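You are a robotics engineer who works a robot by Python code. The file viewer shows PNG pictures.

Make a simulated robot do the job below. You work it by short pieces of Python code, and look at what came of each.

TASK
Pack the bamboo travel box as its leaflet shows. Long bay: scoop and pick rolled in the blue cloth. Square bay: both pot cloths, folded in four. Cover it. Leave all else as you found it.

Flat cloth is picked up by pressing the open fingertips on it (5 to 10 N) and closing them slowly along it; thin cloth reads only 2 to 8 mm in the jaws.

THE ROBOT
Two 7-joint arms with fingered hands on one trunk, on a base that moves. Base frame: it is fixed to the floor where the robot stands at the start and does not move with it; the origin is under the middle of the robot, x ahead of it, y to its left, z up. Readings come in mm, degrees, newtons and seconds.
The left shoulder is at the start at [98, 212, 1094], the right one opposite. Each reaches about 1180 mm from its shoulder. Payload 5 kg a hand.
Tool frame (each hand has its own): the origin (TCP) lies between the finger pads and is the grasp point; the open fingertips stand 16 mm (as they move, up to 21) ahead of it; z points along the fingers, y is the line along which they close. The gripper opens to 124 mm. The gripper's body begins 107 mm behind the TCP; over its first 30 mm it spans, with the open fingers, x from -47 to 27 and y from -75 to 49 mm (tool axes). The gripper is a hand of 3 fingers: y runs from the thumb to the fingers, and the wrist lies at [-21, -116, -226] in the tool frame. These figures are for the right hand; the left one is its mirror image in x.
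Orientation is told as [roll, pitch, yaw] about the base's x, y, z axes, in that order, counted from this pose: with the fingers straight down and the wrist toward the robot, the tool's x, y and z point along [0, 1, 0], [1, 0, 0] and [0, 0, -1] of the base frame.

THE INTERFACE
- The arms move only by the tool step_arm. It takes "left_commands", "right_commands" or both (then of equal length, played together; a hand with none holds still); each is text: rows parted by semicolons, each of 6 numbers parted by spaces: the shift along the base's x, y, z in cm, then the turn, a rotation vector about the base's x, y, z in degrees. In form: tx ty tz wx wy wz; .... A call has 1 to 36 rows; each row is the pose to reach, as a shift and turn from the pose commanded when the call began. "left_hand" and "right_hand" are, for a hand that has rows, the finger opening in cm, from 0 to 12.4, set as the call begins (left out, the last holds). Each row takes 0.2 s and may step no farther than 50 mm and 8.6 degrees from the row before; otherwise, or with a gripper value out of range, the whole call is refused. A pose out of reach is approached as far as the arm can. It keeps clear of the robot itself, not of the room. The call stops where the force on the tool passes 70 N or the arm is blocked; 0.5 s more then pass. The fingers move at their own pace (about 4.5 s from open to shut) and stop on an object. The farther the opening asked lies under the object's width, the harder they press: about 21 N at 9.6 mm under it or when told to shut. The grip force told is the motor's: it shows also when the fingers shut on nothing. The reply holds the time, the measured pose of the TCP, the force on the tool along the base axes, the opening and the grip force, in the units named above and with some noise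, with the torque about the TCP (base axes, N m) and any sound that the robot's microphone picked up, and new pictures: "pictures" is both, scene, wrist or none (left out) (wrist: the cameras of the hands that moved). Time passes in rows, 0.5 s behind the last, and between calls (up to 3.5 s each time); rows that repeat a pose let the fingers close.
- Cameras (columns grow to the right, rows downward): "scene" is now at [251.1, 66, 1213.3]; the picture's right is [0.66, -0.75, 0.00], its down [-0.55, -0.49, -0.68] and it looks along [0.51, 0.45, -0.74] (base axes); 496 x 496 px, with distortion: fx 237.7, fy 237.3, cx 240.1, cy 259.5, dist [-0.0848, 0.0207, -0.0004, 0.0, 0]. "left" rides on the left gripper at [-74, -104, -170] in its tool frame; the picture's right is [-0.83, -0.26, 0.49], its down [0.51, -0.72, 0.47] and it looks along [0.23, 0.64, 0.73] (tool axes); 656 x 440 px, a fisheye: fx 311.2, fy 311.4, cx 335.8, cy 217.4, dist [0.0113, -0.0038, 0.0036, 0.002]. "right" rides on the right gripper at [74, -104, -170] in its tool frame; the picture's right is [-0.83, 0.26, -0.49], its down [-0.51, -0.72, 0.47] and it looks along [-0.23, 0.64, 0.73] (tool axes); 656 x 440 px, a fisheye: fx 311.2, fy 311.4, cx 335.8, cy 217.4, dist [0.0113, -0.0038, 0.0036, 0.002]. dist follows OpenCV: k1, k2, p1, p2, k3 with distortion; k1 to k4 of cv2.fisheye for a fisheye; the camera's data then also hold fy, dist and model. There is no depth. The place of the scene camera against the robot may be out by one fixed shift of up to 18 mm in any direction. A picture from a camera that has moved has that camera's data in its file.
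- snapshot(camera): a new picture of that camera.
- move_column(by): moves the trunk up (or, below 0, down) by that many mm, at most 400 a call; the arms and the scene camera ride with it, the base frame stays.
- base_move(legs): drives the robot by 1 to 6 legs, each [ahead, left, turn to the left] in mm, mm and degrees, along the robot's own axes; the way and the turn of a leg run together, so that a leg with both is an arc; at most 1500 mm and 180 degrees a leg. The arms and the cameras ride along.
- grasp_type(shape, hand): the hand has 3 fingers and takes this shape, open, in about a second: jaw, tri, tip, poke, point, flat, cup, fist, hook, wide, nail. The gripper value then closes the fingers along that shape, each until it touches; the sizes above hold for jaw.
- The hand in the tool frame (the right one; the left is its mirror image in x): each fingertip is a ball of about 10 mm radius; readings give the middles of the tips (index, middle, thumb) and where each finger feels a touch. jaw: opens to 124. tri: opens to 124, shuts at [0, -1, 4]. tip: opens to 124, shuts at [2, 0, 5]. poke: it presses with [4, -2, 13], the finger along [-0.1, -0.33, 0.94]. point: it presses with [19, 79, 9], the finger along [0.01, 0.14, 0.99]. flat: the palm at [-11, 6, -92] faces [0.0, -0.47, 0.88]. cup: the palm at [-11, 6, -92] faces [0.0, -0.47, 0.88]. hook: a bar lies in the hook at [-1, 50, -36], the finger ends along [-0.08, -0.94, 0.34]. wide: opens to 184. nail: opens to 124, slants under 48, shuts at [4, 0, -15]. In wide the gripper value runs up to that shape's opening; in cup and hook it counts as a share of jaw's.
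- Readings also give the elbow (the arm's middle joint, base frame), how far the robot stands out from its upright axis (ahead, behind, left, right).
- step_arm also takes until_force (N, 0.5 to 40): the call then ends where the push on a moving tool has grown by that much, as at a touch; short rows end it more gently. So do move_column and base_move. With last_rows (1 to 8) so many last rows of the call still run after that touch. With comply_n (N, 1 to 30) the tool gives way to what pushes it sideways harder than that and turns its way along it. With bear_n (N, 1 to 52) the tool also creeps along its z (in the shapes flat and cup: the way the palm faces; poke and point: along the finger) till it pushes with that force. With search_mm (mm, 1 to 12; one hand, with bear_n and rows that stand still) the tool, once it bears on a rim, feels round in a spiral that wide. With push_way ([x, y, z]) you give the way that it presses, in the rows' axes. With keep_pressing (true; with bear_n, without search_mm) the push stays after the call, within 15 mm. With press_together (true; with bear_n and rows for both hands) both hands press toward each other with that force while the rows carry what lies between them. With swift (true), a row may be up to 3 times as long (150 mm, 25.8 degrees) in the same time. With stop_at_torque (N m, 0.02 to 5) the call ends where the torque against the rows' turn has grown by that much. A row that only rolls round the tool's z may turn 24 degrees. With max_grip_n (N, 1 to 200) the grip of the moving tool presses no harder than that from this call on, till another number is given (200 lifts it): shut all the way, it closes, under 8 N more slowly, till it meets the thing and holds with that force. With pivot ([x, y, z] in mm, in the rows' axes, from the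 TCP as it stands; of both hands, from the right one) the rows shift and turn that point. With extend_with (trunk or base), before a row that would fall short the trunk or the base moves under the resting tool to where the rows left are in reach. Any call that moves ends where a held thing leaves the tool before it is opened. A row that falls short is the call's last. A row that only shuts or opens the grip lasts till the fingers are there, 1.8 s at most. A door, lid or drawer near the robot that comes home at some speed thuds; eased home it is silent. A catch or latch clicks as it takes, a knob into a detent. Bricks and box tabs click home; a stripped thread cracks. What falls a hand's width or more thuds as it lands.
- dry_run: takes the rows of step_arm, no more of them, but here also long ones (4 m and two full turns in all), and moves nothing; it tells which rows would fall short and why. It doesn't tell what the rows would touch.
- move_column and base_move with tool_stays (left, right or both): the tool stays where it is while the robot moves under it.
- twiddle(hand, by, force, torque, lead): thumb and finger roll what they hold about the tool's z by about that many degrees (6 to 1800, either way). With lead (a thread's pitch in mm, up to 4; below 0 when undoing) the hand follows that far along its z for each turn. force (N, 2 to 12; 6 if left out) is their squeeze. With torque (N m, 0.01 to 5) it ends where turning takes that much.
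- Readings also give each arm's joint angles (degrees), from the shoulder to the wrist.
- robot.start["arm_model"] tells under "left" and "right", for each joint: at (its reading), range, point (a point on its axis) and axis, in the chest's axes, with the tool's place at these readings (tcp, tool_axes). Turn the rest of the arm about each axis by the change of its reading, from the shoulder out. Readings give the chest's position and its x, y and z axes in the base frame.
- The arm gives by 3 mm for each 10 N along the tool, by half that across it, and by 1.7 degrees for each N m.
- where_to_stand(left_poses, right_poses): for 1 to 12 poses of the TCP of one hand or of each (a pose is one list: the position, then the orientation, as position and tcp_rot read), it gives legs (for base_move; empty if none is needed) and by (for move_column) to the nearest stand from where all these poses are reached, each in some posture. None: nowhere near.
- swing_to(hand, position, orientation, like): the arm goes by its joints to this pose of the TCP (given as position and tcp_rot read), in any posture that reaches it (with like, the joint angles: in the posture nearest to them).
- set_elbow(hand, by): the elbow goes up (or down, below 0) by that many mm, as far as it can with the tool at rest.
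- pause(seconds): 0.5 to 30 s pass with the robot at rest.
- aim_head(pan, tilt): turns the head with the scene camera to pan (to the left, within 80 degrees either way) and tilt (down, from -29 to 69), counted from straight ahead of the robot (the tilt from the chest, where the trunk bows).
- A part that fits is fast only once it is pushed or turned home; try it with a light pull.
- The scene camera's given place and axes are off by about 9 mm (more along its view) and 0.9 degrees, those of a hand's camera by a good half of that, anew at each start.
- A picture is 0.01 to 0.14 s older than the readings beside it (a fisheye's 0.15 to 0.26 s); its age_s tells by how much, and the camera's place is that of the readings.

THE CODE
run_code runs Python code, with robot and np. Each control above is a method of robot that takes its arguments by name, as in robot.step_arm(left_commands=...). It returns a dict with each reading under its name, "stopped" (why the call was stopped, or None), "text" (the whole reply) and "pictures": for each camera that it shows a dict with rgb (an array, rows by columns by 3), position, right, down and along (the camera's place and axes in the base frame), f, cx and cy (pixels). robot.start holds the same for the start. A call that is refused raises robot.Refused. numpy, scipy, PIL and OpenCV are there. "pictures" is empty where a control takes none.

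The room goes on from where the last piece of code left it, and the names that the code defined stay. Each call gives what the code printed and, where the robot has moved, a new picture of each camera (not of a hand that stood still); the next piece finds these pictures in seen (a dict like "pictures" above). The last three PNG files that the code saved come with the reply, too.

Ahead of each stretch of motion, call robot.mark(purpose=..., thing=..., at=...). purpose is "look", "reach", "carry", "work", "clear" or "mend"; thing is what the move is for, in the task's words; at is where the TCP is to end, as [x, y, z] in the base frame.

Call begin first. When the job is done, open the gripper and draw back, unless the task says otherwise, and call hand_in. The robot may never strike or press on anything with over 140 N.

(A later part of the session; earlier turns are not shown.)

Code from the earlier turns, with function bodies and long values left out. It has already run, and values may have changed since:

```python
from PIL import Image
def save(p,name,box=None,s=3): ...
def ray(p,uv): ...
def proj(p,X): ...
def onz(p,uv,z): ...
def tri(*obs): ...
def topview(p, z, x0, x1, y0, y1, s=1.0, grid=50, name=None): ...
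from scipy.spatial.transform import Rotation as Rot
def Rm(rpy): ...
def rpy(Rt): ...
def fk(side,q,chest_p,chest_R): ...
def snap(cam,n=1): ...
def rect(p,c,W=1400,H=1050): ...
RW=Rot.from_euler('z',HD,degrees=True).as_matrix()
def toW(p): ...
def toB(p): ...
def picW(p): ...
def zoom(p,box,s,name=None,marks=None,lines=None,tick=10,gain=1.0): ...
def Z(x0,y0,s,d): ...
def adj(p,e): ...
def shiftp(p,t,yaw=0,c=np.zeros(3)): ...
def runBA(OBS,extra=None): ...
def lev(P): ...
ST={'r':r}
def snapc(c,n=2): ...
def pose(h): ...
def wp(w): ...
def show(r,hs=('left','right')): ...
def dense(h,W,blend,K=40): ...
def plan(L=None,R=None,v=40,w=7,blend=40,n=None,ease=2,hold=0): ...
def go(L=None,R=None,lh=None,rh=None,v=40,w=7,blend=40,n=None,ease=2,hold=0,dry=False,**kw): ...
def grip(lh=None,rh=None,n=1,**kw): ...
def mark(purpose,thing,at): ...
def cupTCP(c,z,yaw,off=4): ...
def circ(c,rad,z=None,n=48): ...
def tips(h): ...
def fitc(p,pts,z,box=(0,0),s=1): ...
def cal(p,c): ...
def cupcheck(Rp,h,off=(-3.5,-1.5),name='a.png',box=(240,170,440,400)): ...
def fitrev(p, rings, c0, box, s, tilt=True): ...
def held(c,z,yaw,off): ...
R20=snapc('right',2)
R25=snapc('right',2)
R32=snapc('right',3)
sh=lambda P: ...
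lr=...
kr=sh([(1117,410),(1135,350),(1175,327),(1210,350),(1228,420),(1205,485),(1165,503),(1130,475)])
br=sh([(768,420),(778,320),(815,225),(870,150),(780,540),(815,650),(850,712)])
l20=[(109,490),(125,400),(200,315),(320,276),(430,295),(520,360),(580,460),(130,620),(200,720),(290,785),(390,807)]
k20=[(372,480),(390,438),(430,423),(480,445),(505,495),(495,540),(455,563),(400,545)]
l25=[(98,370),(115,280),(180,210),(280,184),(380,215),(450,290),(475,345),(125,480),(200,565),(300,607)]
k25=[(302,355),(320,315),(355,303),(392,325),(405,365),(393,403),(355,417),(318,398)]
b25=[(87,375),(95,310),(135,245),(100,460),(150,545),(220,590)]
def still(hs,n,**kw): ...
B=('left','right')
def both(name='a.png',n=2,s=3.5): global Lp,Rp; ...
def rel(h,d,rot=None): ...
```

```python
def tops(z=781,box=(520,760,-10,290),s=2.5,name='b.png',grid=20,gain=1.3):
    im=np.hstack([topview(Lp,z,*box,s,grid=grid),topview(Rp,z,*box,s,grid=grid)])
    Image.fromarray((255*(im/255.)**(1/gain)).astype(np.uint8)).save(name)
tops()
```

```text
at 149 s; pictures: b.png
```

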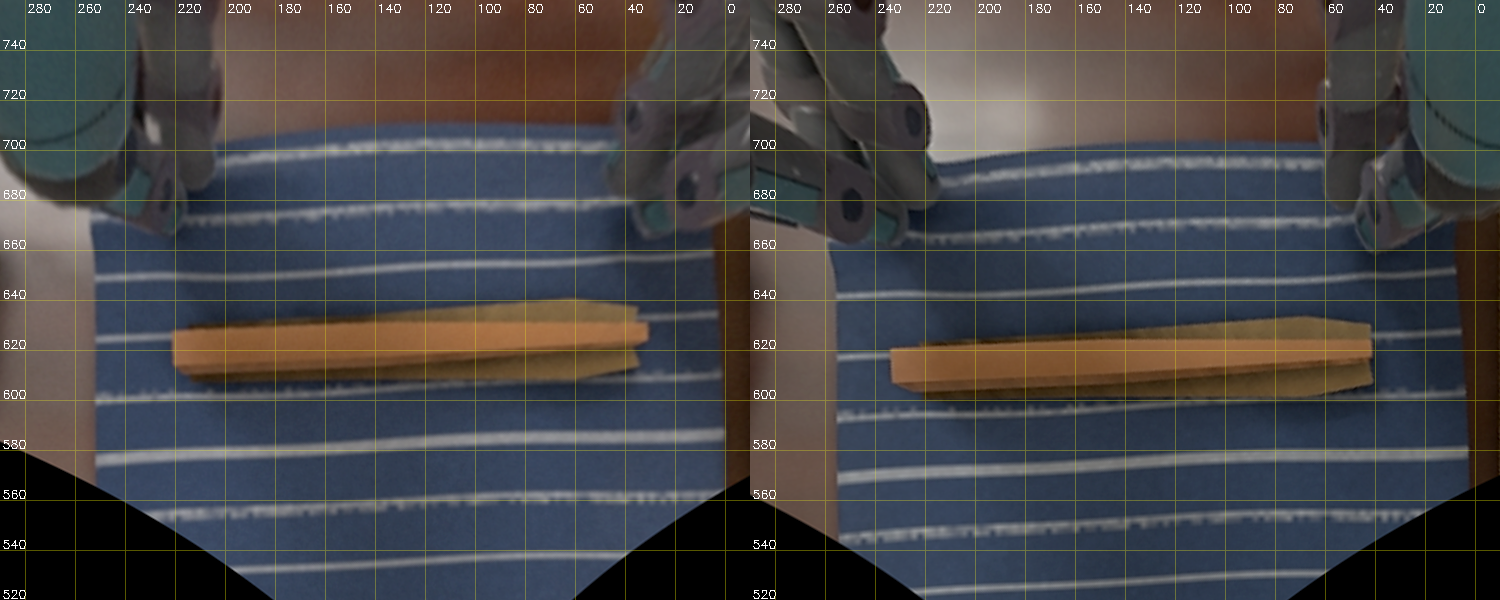

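```python
mark('mend','blue cloth',[690,49,796])
Lw=[[680,222,838,0,1.2,-45],[688,212,835,0,1.2,-90],[688,212,806,0,1.2,-90]]
Rw=[[680,42,845,0,1.2,45],[690,49,840,0,1.2,90],[690,49,802,0,1.2,90]]
go(L=Lw,R=Rw,dry=True)
go(L=Lw,R=Rw,v=[25,25,12],w=8,blend=10,lh=46,rh=46)
print(ST['r']['left_joint angles'],ST['r']['right_joint angles'])
Lp=snapc('left');Rp=snapc('right'); tops()
```

```text
DRY [15, 15] every row is in reach
left fingertips at the last pose, as now bent (base frame): [[965.0, 615.0, 801.0], [971.0, 592.0, 801.0], [981.0, 608.0, 803.0]]
right fingertips at the last pose, as now bent (base frame): [[819.0, 582.0, 797.0], [822.0, 557.0, 797.0], [807.0, 570.0, 799.0]]
L p [687.8 211.6 806.7] rpy [  0.    1.4 -90. ] F [0.4 0.3 0. ] T [-6.  6. -2.] w 45.0 g 0.0 elb [320. 527. 983.]
R p [690.4  49.4 802.2] rpy [-0.1  1.2 89.8] F [0.2 0.1 0.2] T [-3.  3.  2.] w 46.9 g 0.1 elb [ 499. -420. 1182.]
t 153.0 stopped: None ["left joints allow a turn about the tool's z of: [130.0, -200.0]", "right joints allow a turn about the tool's z of: [10.0, -150.0]"]
[66.4, 44.1, -41.2, 93.8, 86.7, -80.2, -58.4] [110.2, 29.7, -106.6, 91.9, 106.3, -39.6, -39.5]
at 153 s; pictures: scene, right, left, b.png
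```

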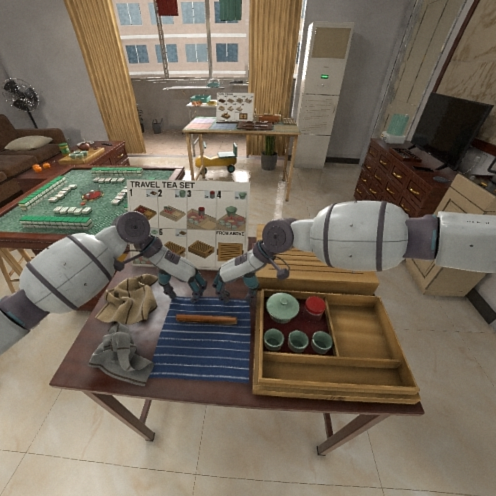

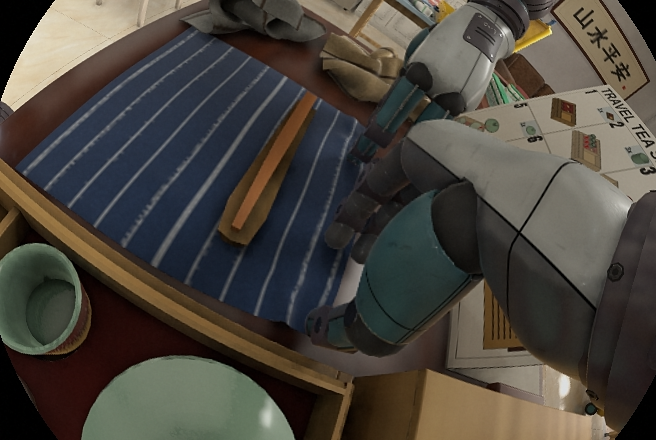

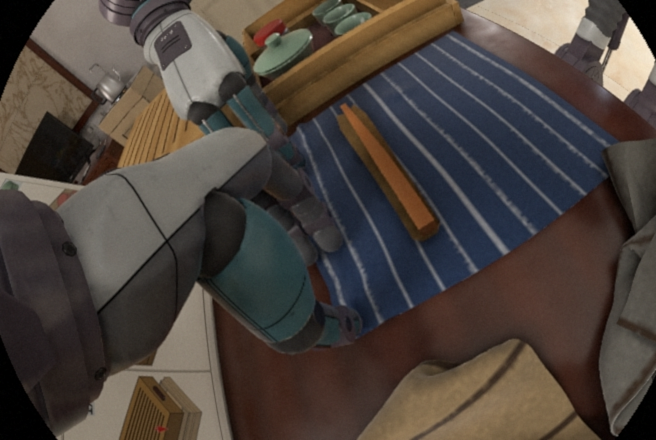

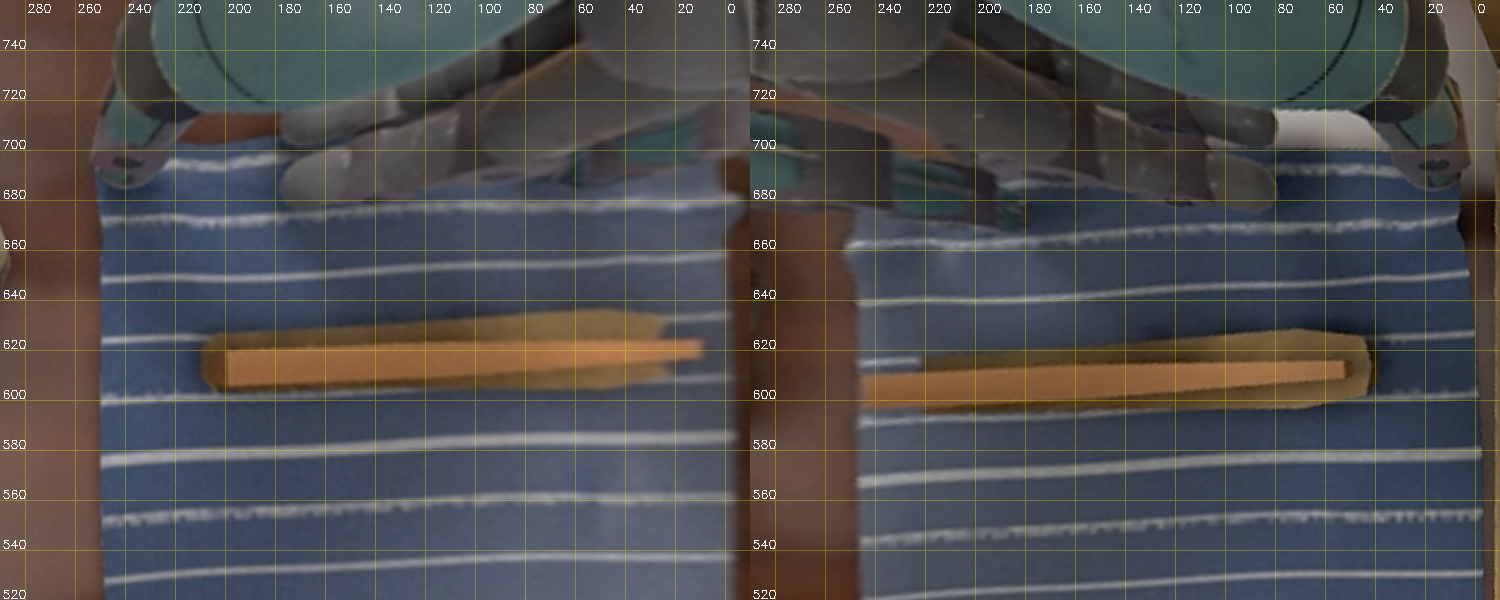

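```python
mark('work','blue cloth',[690,66,796])
still(B,6,bear_n=9)
r=go(L=[rel('left',[0,-17,0])],R=[rel('right',[0,17,0])],n=9,ease=0.5,hold=3,bear_n=9,lh=0,rh=0,max_grip_n=16)
def both(name='a.png',n=2,s=3.2):
    global Lp,Rp,Sp
    Lp=snapc('left',n); Rp=snapc('right',n); Sp=snapc('scene',n)
    Image.fromarray(np.hstack([zoom(Lp,(260,130,480,370),s,gain=1.5,tick=0),zoom(Rp,(190,130,410,370),s,gain=1.5,tick=0)])).save(name)
both(); zoom(Sp,(140,250,280,345),8,'b.png',gain=1.3,tick=0);
```

```text
L p [688.1 211.5 801.5] rpy [  0.2   0.6 -90. ] F [2.3 0.4 9.3] T [-37.  14.   5.] w 45.4 g 0.0 elb [318. 526. 980.]
R p [689.6  49.3 793.8] rpy [-0.2  0.5 89.8] F [0.8 0.8 8.9] T [28.  6.  1.] w 47.2 g 0.0 elb [ 497. -421. 1174.]
t 154.3 stopped: None ['left_touch: [[-13.9, 32.3, 16.0], -, -]', 'right_touch: [[14.2, 33.7, 16.2], -, -]', "left joints allow a turn about the tool's z of: [130.0, -140.0]", "right joints allow a turn about the tool's z of: [10.0, -150.0]"]
L p [687.6 193.4 801.4] rpy [  0.1   0.8 -90. ] F [ 2.1 -2.5  6.8] T [-18.  13.   2.] w 0.0 g 16.2 elb [324. 518. 975.]
R p [689.6  67.8 794.7] rpy [-0.1  0.6 89.7] F [0.4 3.9 9.3] T [16.  8. -1.] w 0.0 g 16.1 elb [ 503. -407. 1172.]
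t 157.3 stopped: None ['right_touch: [[14.2, 12.1, 16.4], -, -]', "left joints allow a turn about the tool's z of: [140.0, -140.0]", "right joints allow a turn about the tool's z of: [10.0, -150.0]"]
at 158 s; pictures: scene, right, left, a.png, b.png
```

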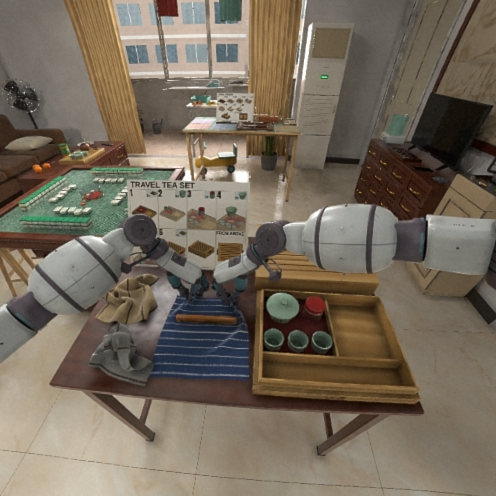

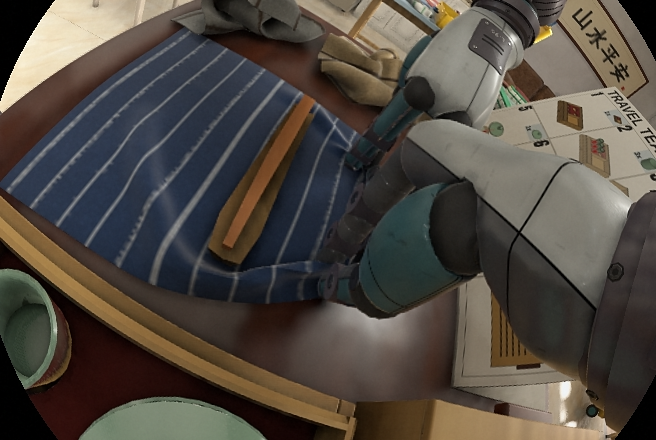

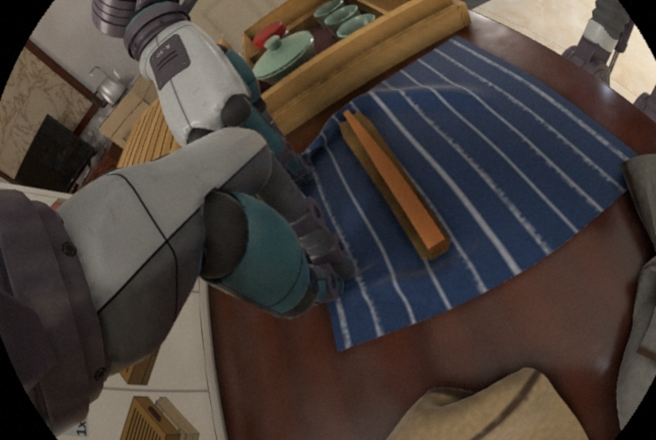

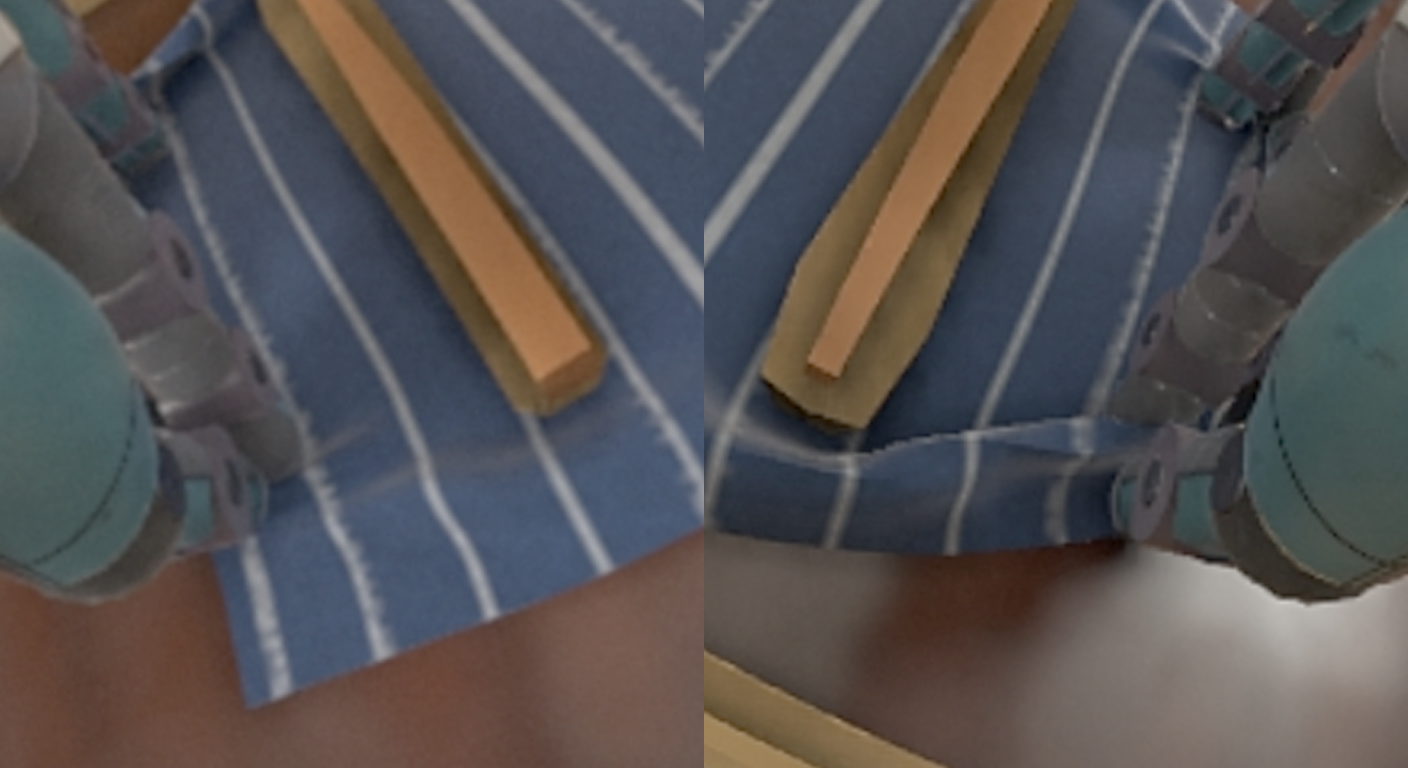

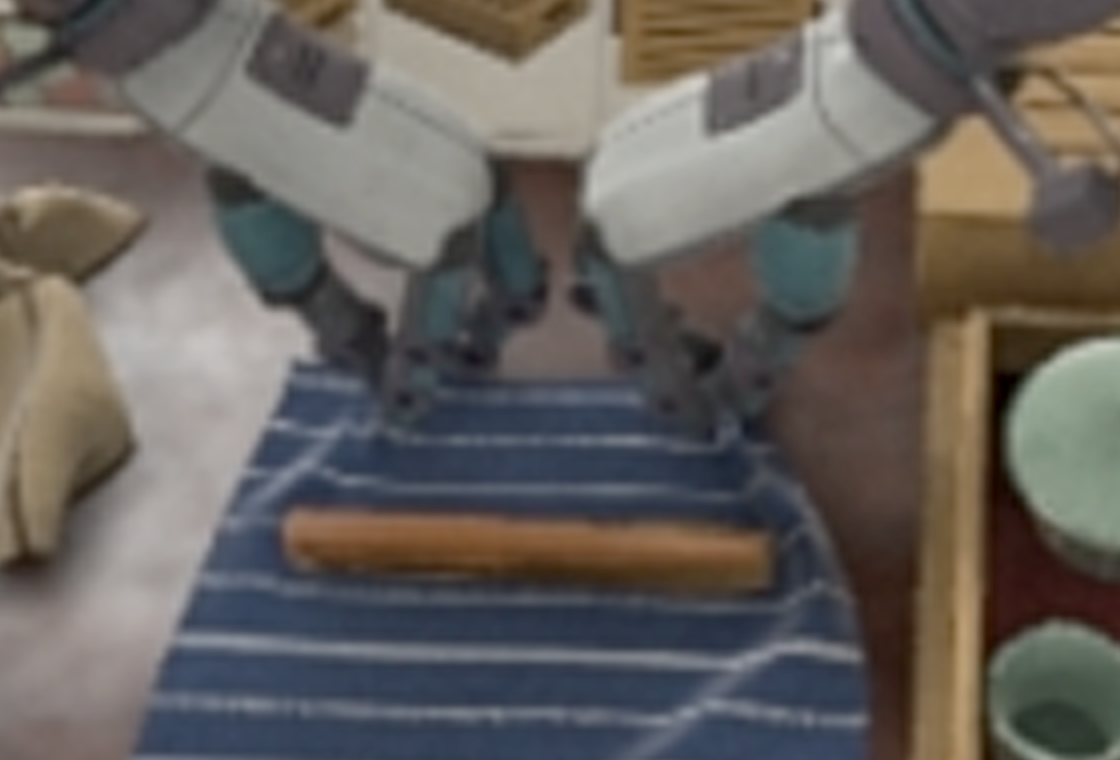

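```python
mark('mend','blue cloth',[688,205,801])
go(L=[[688,196,814,0,0.3,-90],[688,207,812,0,0.2,-90]],n=7,ease=1,lh=48,hold=1)
Lp=snapc('left');Rp=snapc('right'); tops(z=782,box=(560,740,-10,290))
```

```text
L p [688.3 208.6 808.2] rpy [  0.2   0.4 -90. ] F [0.5 0.1 0. ] T [-1.  8. -3.] w 48.1 g 0.2 elb [320. 526. 980.]
t 159.6 stopped: None ['right_touch: [[15.3, 13.1, 17.0], -, -]', "left joints allow a turn about the tool's z of: [130.0, -140.0]"]
at 160 s; pictures: scene, left, b.png
```

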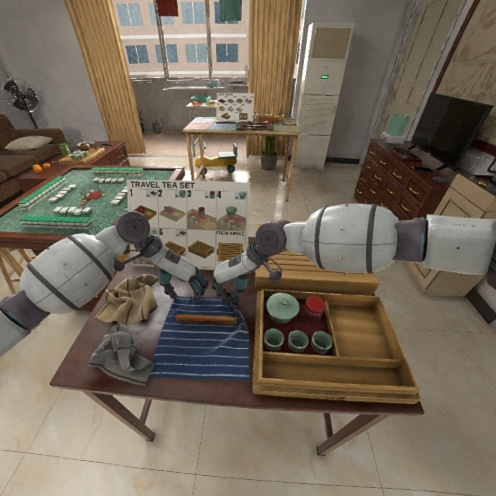

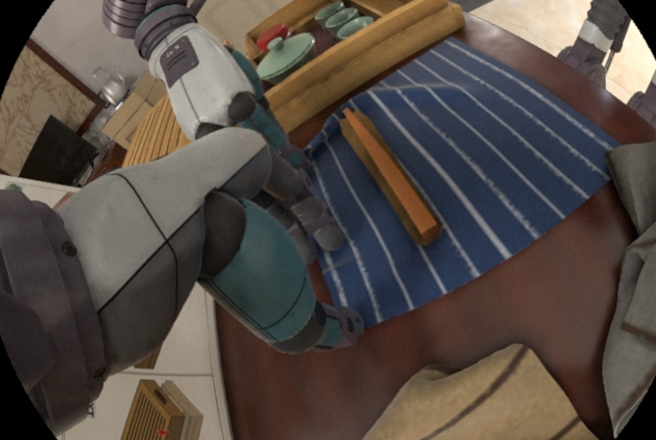

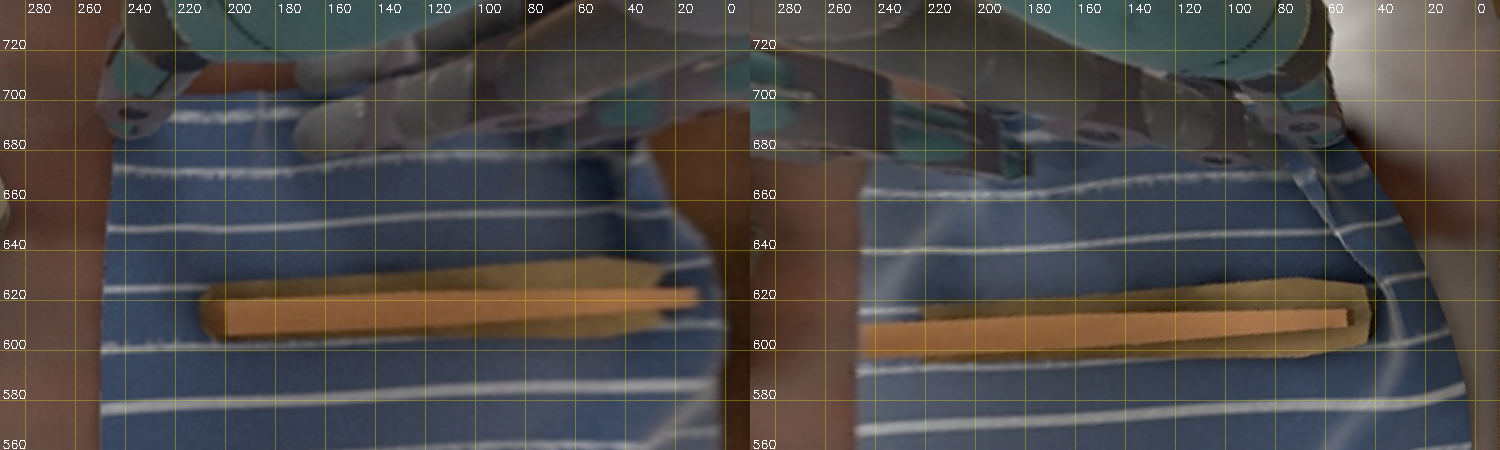

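```python
go(L=[[689,200,806,0,-0.1,-90]],v=6,ease=1)
def lever(h):
    r=ST['r']; p,Rt=pose(h); F=Rt.T@(np.array(r[h+'_wrist_force'])@RW); T=Rt.T@(np.array(r[h+'_ft_torque'])@RW)*1000
    e=(T[0]+15*F[1])/F[2]; print(h,'Ftool',F,'load centre y_t',round(e,1)); return e
still(['left'],6,bear_n=9); lever('left');
```

```text
L p [688.9 199.9 805.7] rpy [ -0.2  -0.1 -90.1] F [0.3 0.3 0.1] T [-4.  5. -2.] w 48.1 g 0.1 elb [323. 520. 977.]
t 160.7 stopped: None ['right_touch: [[14.3, 13.0, 16.8], -, -]', "left joints allow a turn about the tool's z of: [130.0, -140.0]"]
L p [689.4 199.7 800.8] rpy [ -0.2  -0.2 -90.1] F [-0.9  0.8  8.2] T [-35.  10.   0.] w 49.4 g 0.1 elb [322. 519. 975.]
t 162.1 stopped: None ['left_touch: [[-13.1, 35.4, 15.7], -, [-5.1, -38.7, 16.5]]', 'right_touch: [[16.5, 12.2, 17.3], -, -]', "left joints allow a turn about the tool's z of: [130.0, -140.0]"]
left Ftool [-0.9 -0.8 -8.2] load centre y_t 43.6
at 162 s; pictures: scene, left
```

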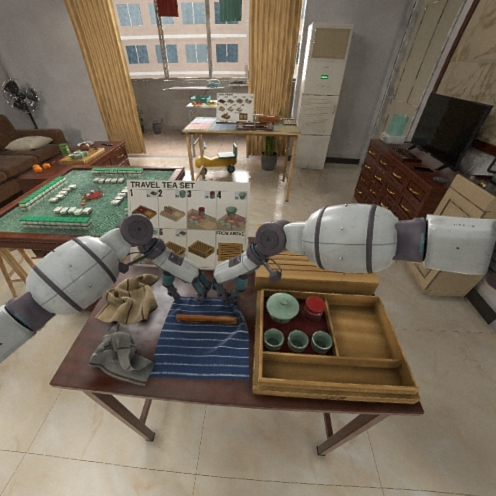

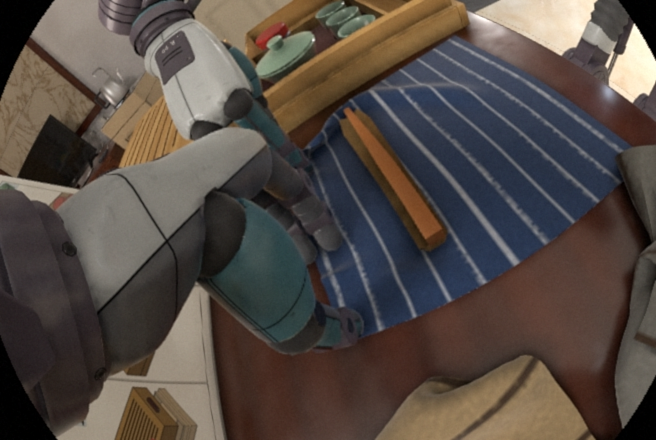

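```python
go(L=[rel('left',[0,0,0],[-1.0,0,0])],n=1,ease=0.5,hold=2,bear_n=10); lever('left')
r=go(L=[rel('left',[0,-14,0])],n=9,ease=0.5,hold=3,bear_n=10,lh=0,max_grip_n=16)
both(); zoom(Sp,(140,250,280,345),8,'b.png',gain=1.3,tick=0);
```

```text
L p [689.2 200.1 801.2] rpy [  0.1  -0.6 -90.1] F [ 0.2 -0.7  9.3] T [19.  5.  0.] w 47.7 g 0.1 elb [320. 520. 974.]
t 163.4 stopped: None ['left_touch: [-, -, [-5.1, -38.7, 15.8]]', 'right_touch: [[16.7, 11.7, 17.3], -, -]', "left joints allow a turn about the tool's z of: [130.0, -200.0]"]
left Ftool [ 0.2  0.8 -9.3] load centre y_t -22.3
L p [689.4 187.5 802.4] rpy [  0.   -0.5 -90.1] F [ 0.1  2.8 10.7] T [23.  9. -3.] w 0.0 g 16.3 elb [326. 513. 972.]
t 166.3 stopped: None ['left_touch: [-, -, [-2.8, -21.0, 17.1]]', 'right_touch: [[15.4, 12.4, 17.1], -, -]', "left joints allow a turn about the tool's z of: [130.0, -140.0]"]
at 166 s; pictures: scene, left, a.png, b.png
```

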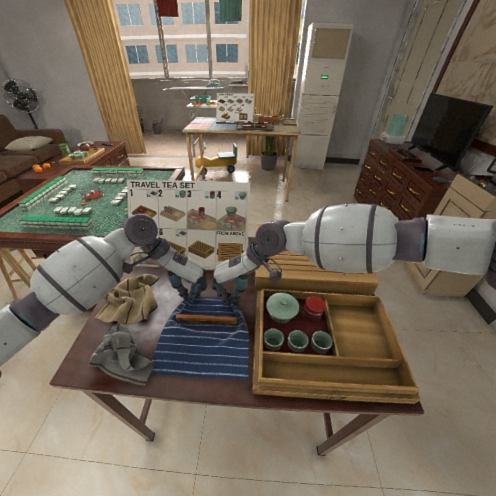

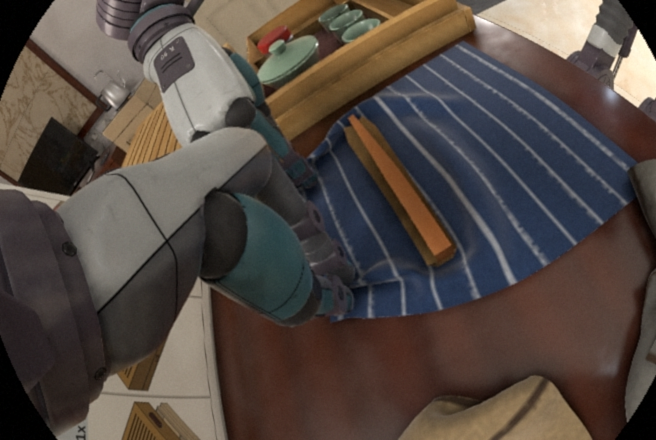

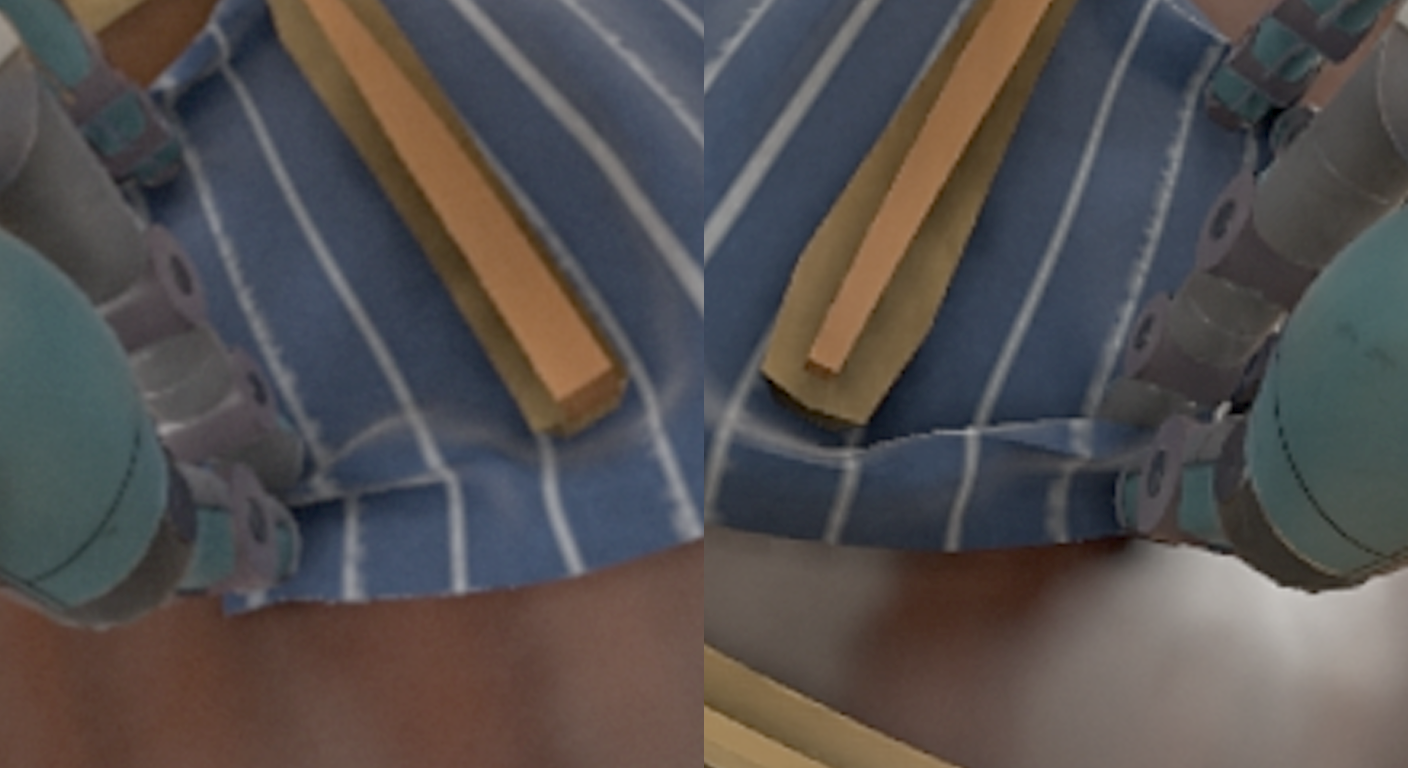

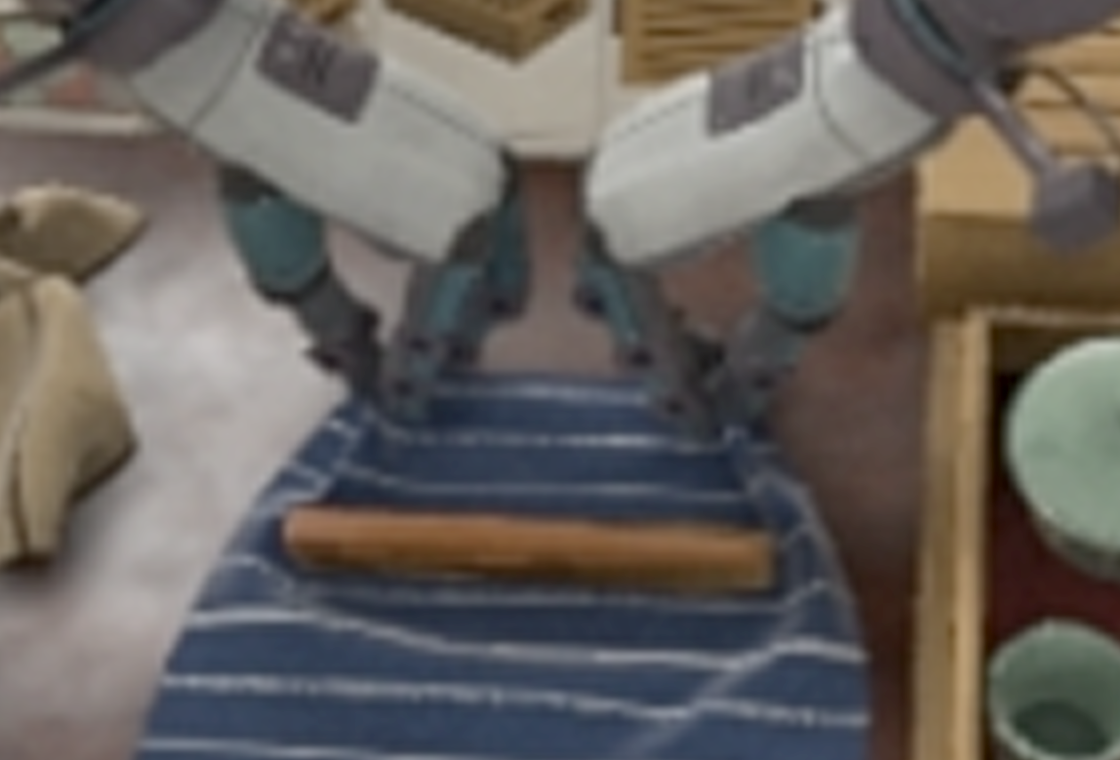

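```python
go(L=[rel('left',[-4,0,18]),rel('left',[-22,0,38])],R=[rel('right',[-4,0,18]),rel('right',[-22,0,38])],v=8,ease=1,blend=10)
both(); zoom(Sp,(140,250,280,345),8,'b.png',gain=1.3,tick=0);
```

```text
L p [667.8 186.5 834.9] rpy [ -0.1  -0.9 -90.1] F [ 0.1  0.3 -0.1] T [-7.  2. -1.] w 0.0 g 16.0 elb [316. 530. 980.]
R p [667.8  65.5 827.3] rpy [-0.2  1.2 89.8] F [0.  0.1 0. ] T [-2.  0.  4.] w 0.0 g 15.8 elb [ 501. -420. 1199.]
t 168.3 stopped: None ["left joints allow a turn about the tool's z of: [140.0, -130.0]", "right joints allow a turn about the tool's z of: [10.0, -150.0]"]
at 168 s; pictures: scene, right, left, a.png, b.png
```

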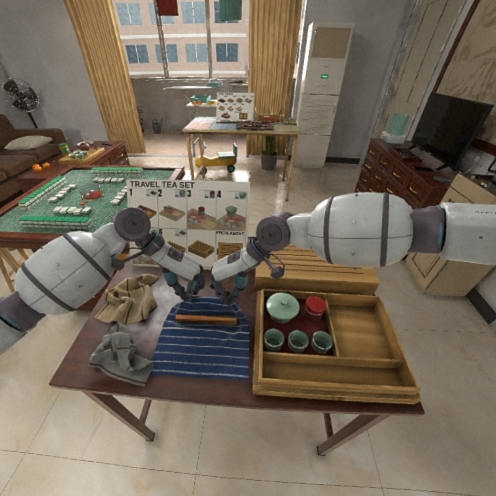

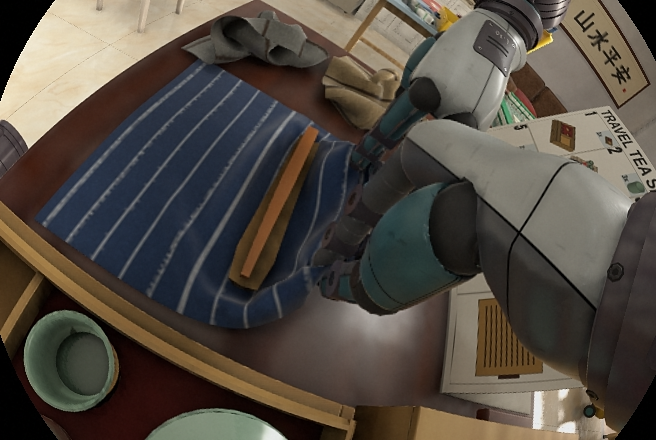

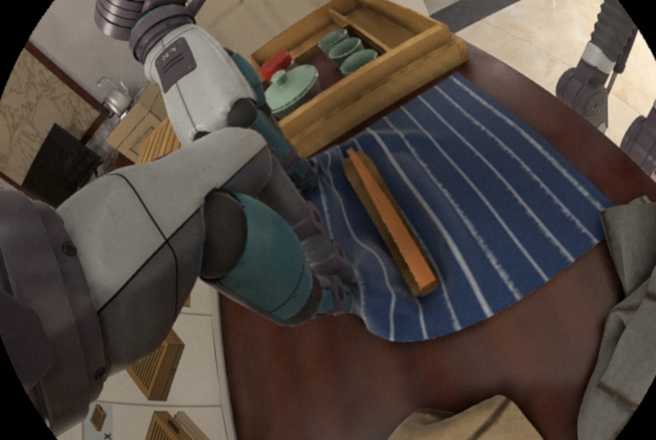

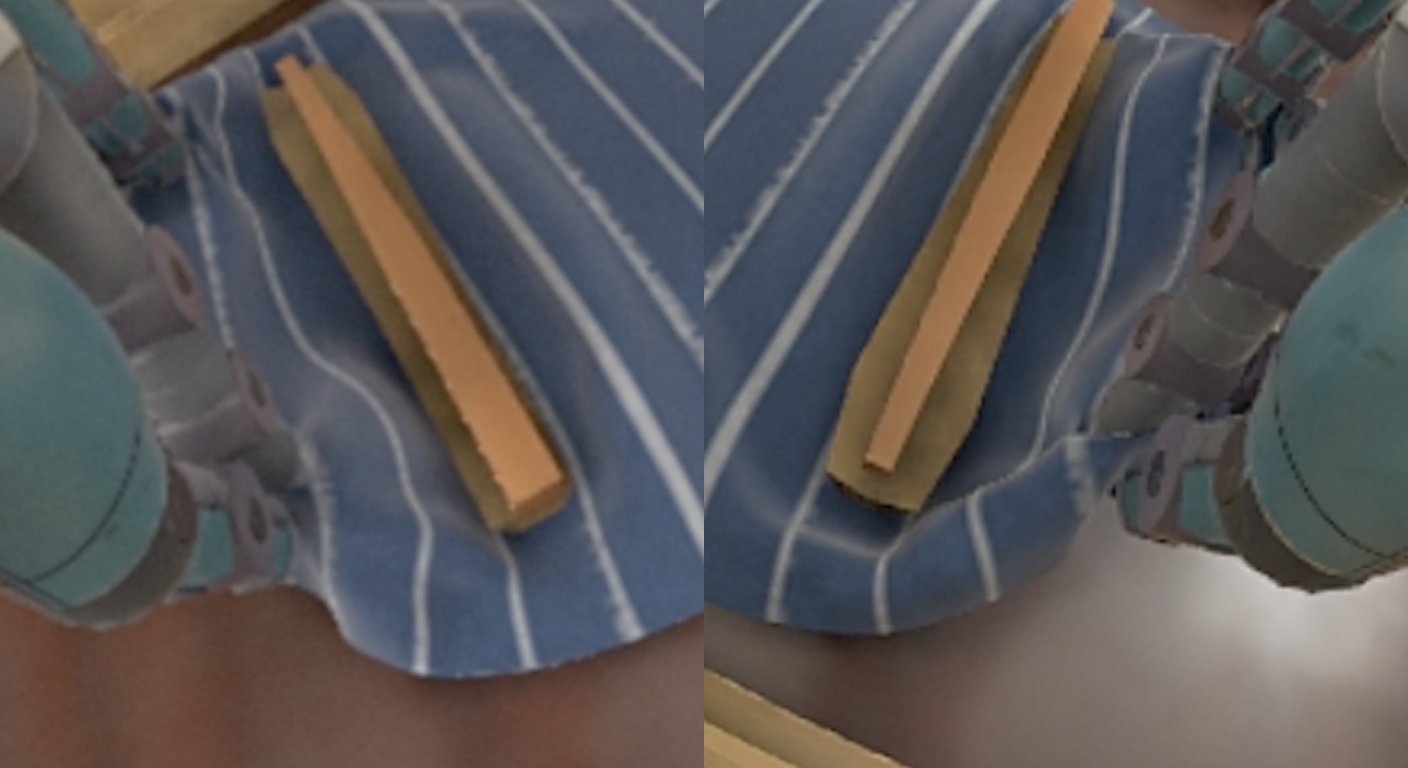

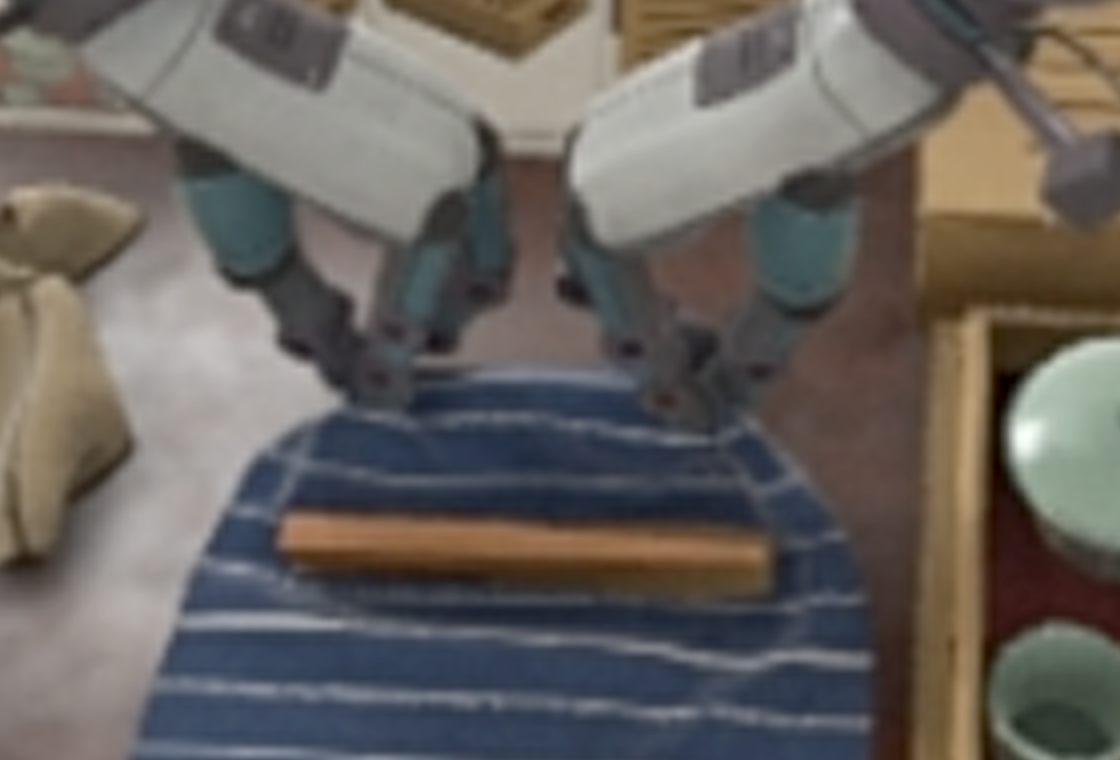

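```python
def tilt(a,yaw,pitch=0): return Rot.from_euler('y',a,degrees=True).as_matrix()@Rm([0,pitch,yaw])
go(L=[([636,189,848],tilt(-12,-90)),([604,191,832],tilt(-27,-90))],R=[([634,64,841],tilt(-12,90)),([602,62,825],tilt(-27,90))],v=10,w=5,ease=1,blend=16)
both(); zoom(Sp,(140,270,280,365),8,'b.png',gain=1.3,tick=0);
```

```text
L p [603.9 190.7 831.7] rpy [ 26.9  -0.2 -90. ] F [ 0.3 -0.1  0.9] T [  1.  12. -11.] w 0.0 g 16.1 elb [193. 601. 993.]
R p [602.1  62.2 825.5] rpy [-26.7   0.   90.1] F [ 0.4  0.  -0.4] T [ 9.  6. 10.] w 0.0 g 16.0 elb [ 468. -472. 1173.]
t 170.7 stopped: None ["left joints allow a turn about the tool's z of: [210.0, -110.0]", "right joints allow a turn about the tool's z of: [190.0, -230.0]"]
at 171 s; pictures: scene, right, left, a.png, b.png
```

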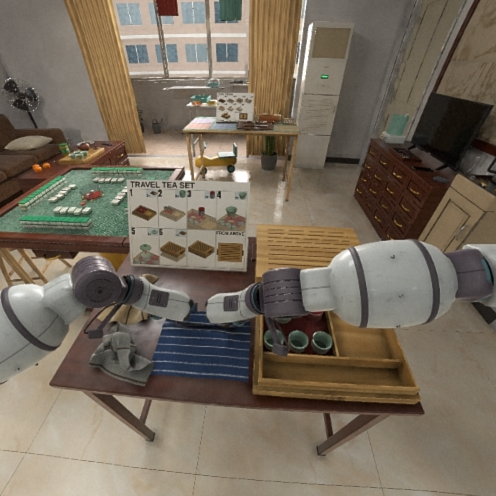

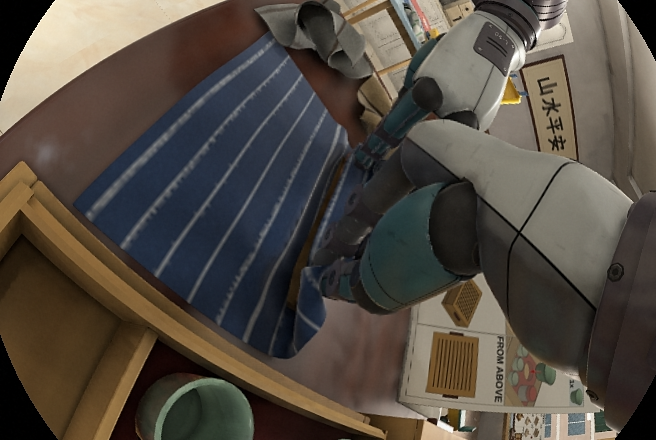

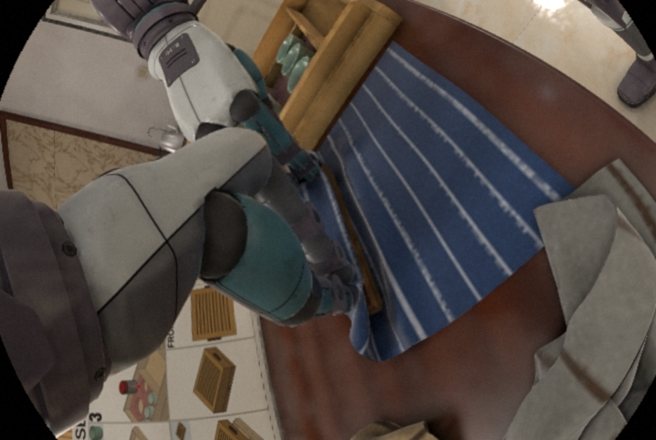

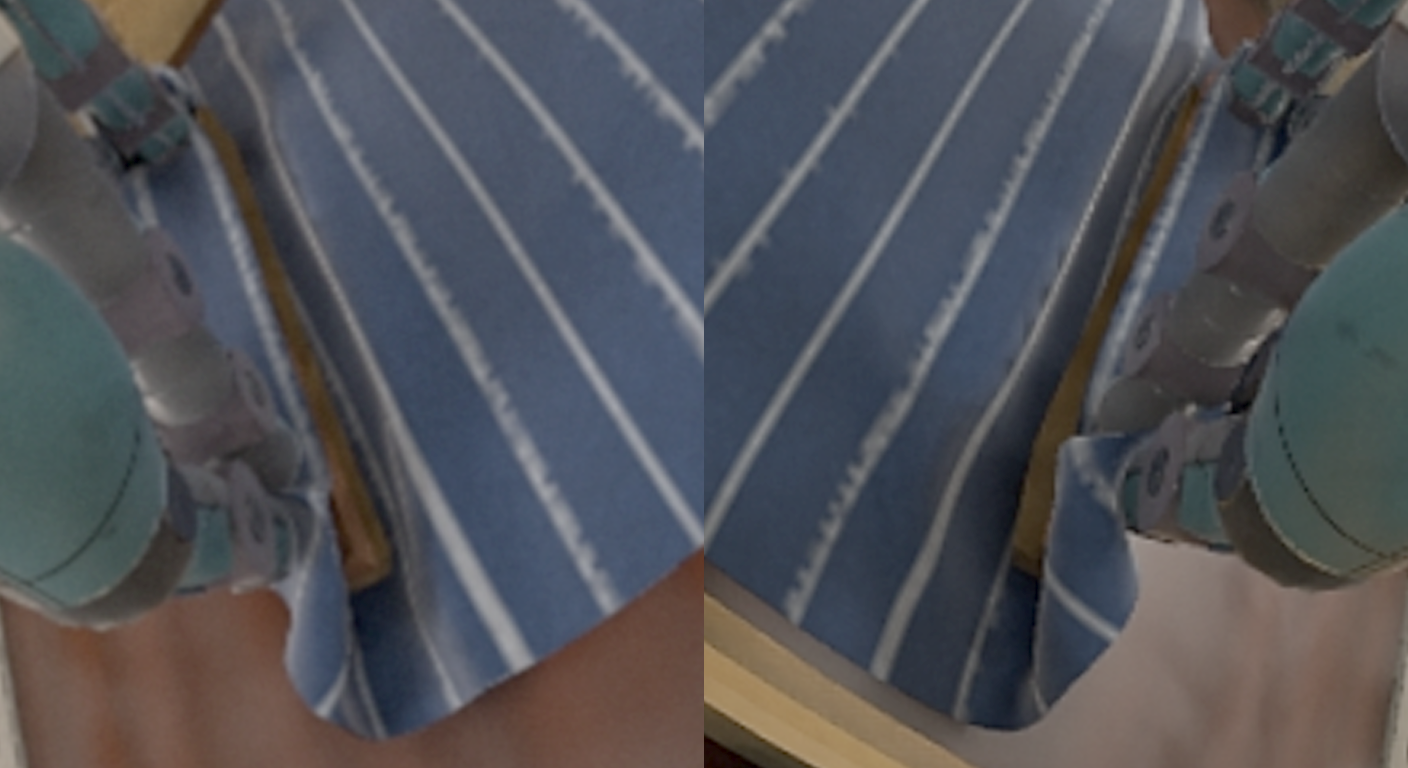

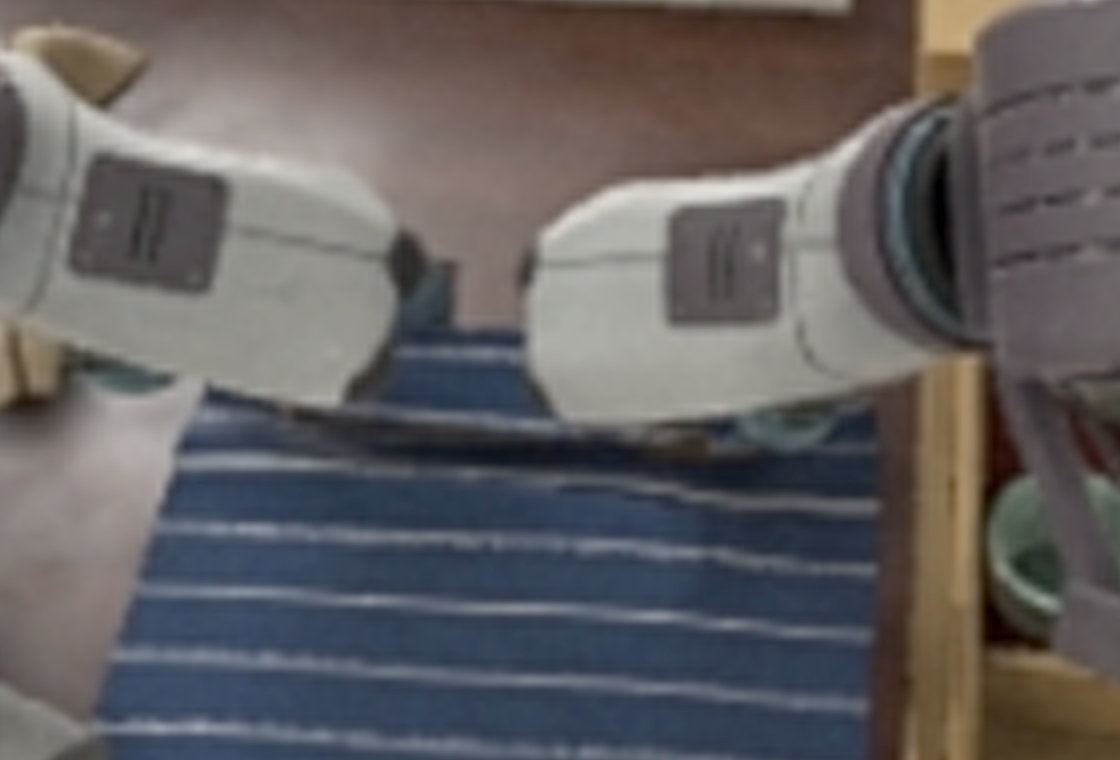

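```python
go(L=[([592,191,817],tilt(-30,-90))],R=[([589,62,811],tilt(-30,90))],v=4,w=3,ease=1,until_force=3)
mark('clear','blue cloth',[585,45,850])
go(L=[rel('left',[-2,18,-3])],R=[rel('right',[-2,-16,-3])],n=8,ease=0.5,lh=42,rh=42)
both(); zoom(Sp,(140,270,280,365),8,'b.png',gain=1.3,tick=0);
```

```text
L p [591.5 191.1 816.9] rpy [ 29.8   0.  -90.1] F [ 0.6 -0.6  1.3] T [  1.  12. -10.] w 0.0 g 13.8 elb [173. 607. 994.]
R p [588.9  61.7 810.5] rpy [-30.2   0.   90.1] F [ 0.2 -0.2 -0.3] T [19. -3. 10.] w 0.0 g 16.4 elb [ 458. -476. 1143.]
t 173.0 stopped: None ['left_touch: [[-13.0, 6.6, 14.4], -, -]', "left joints allow a turn about the tool's z of: [210.0, -100.0]", "right joints allow a turn about the tool's z of: [190.0, -230.0]"]
L p [589.3 209.6 814.8] rpy [ 29.9   0.  -90.1] F [ 0.2 -0.   1.3] T [ 3. 11. -7.] w 38.2 g 0.1 elb [ 164.  619. 1008.]
R p [587.   45.8 807.6] rpy [-30.2   0.   90.1] F [ 0.2 -0.6  0. ] T [12.  3.  9.] w 41.7 g 0.1 elb [ 450. -490. 1148.]
t 175.3 stopped: None ["left joints allow a turn about the tool's z of: [210.0, -100.0]", "right joints allow a turn about the tool's z of: [200.0, -40.0]"]
at 176 s; pictures: scene, right, left, a.png, b.png
```

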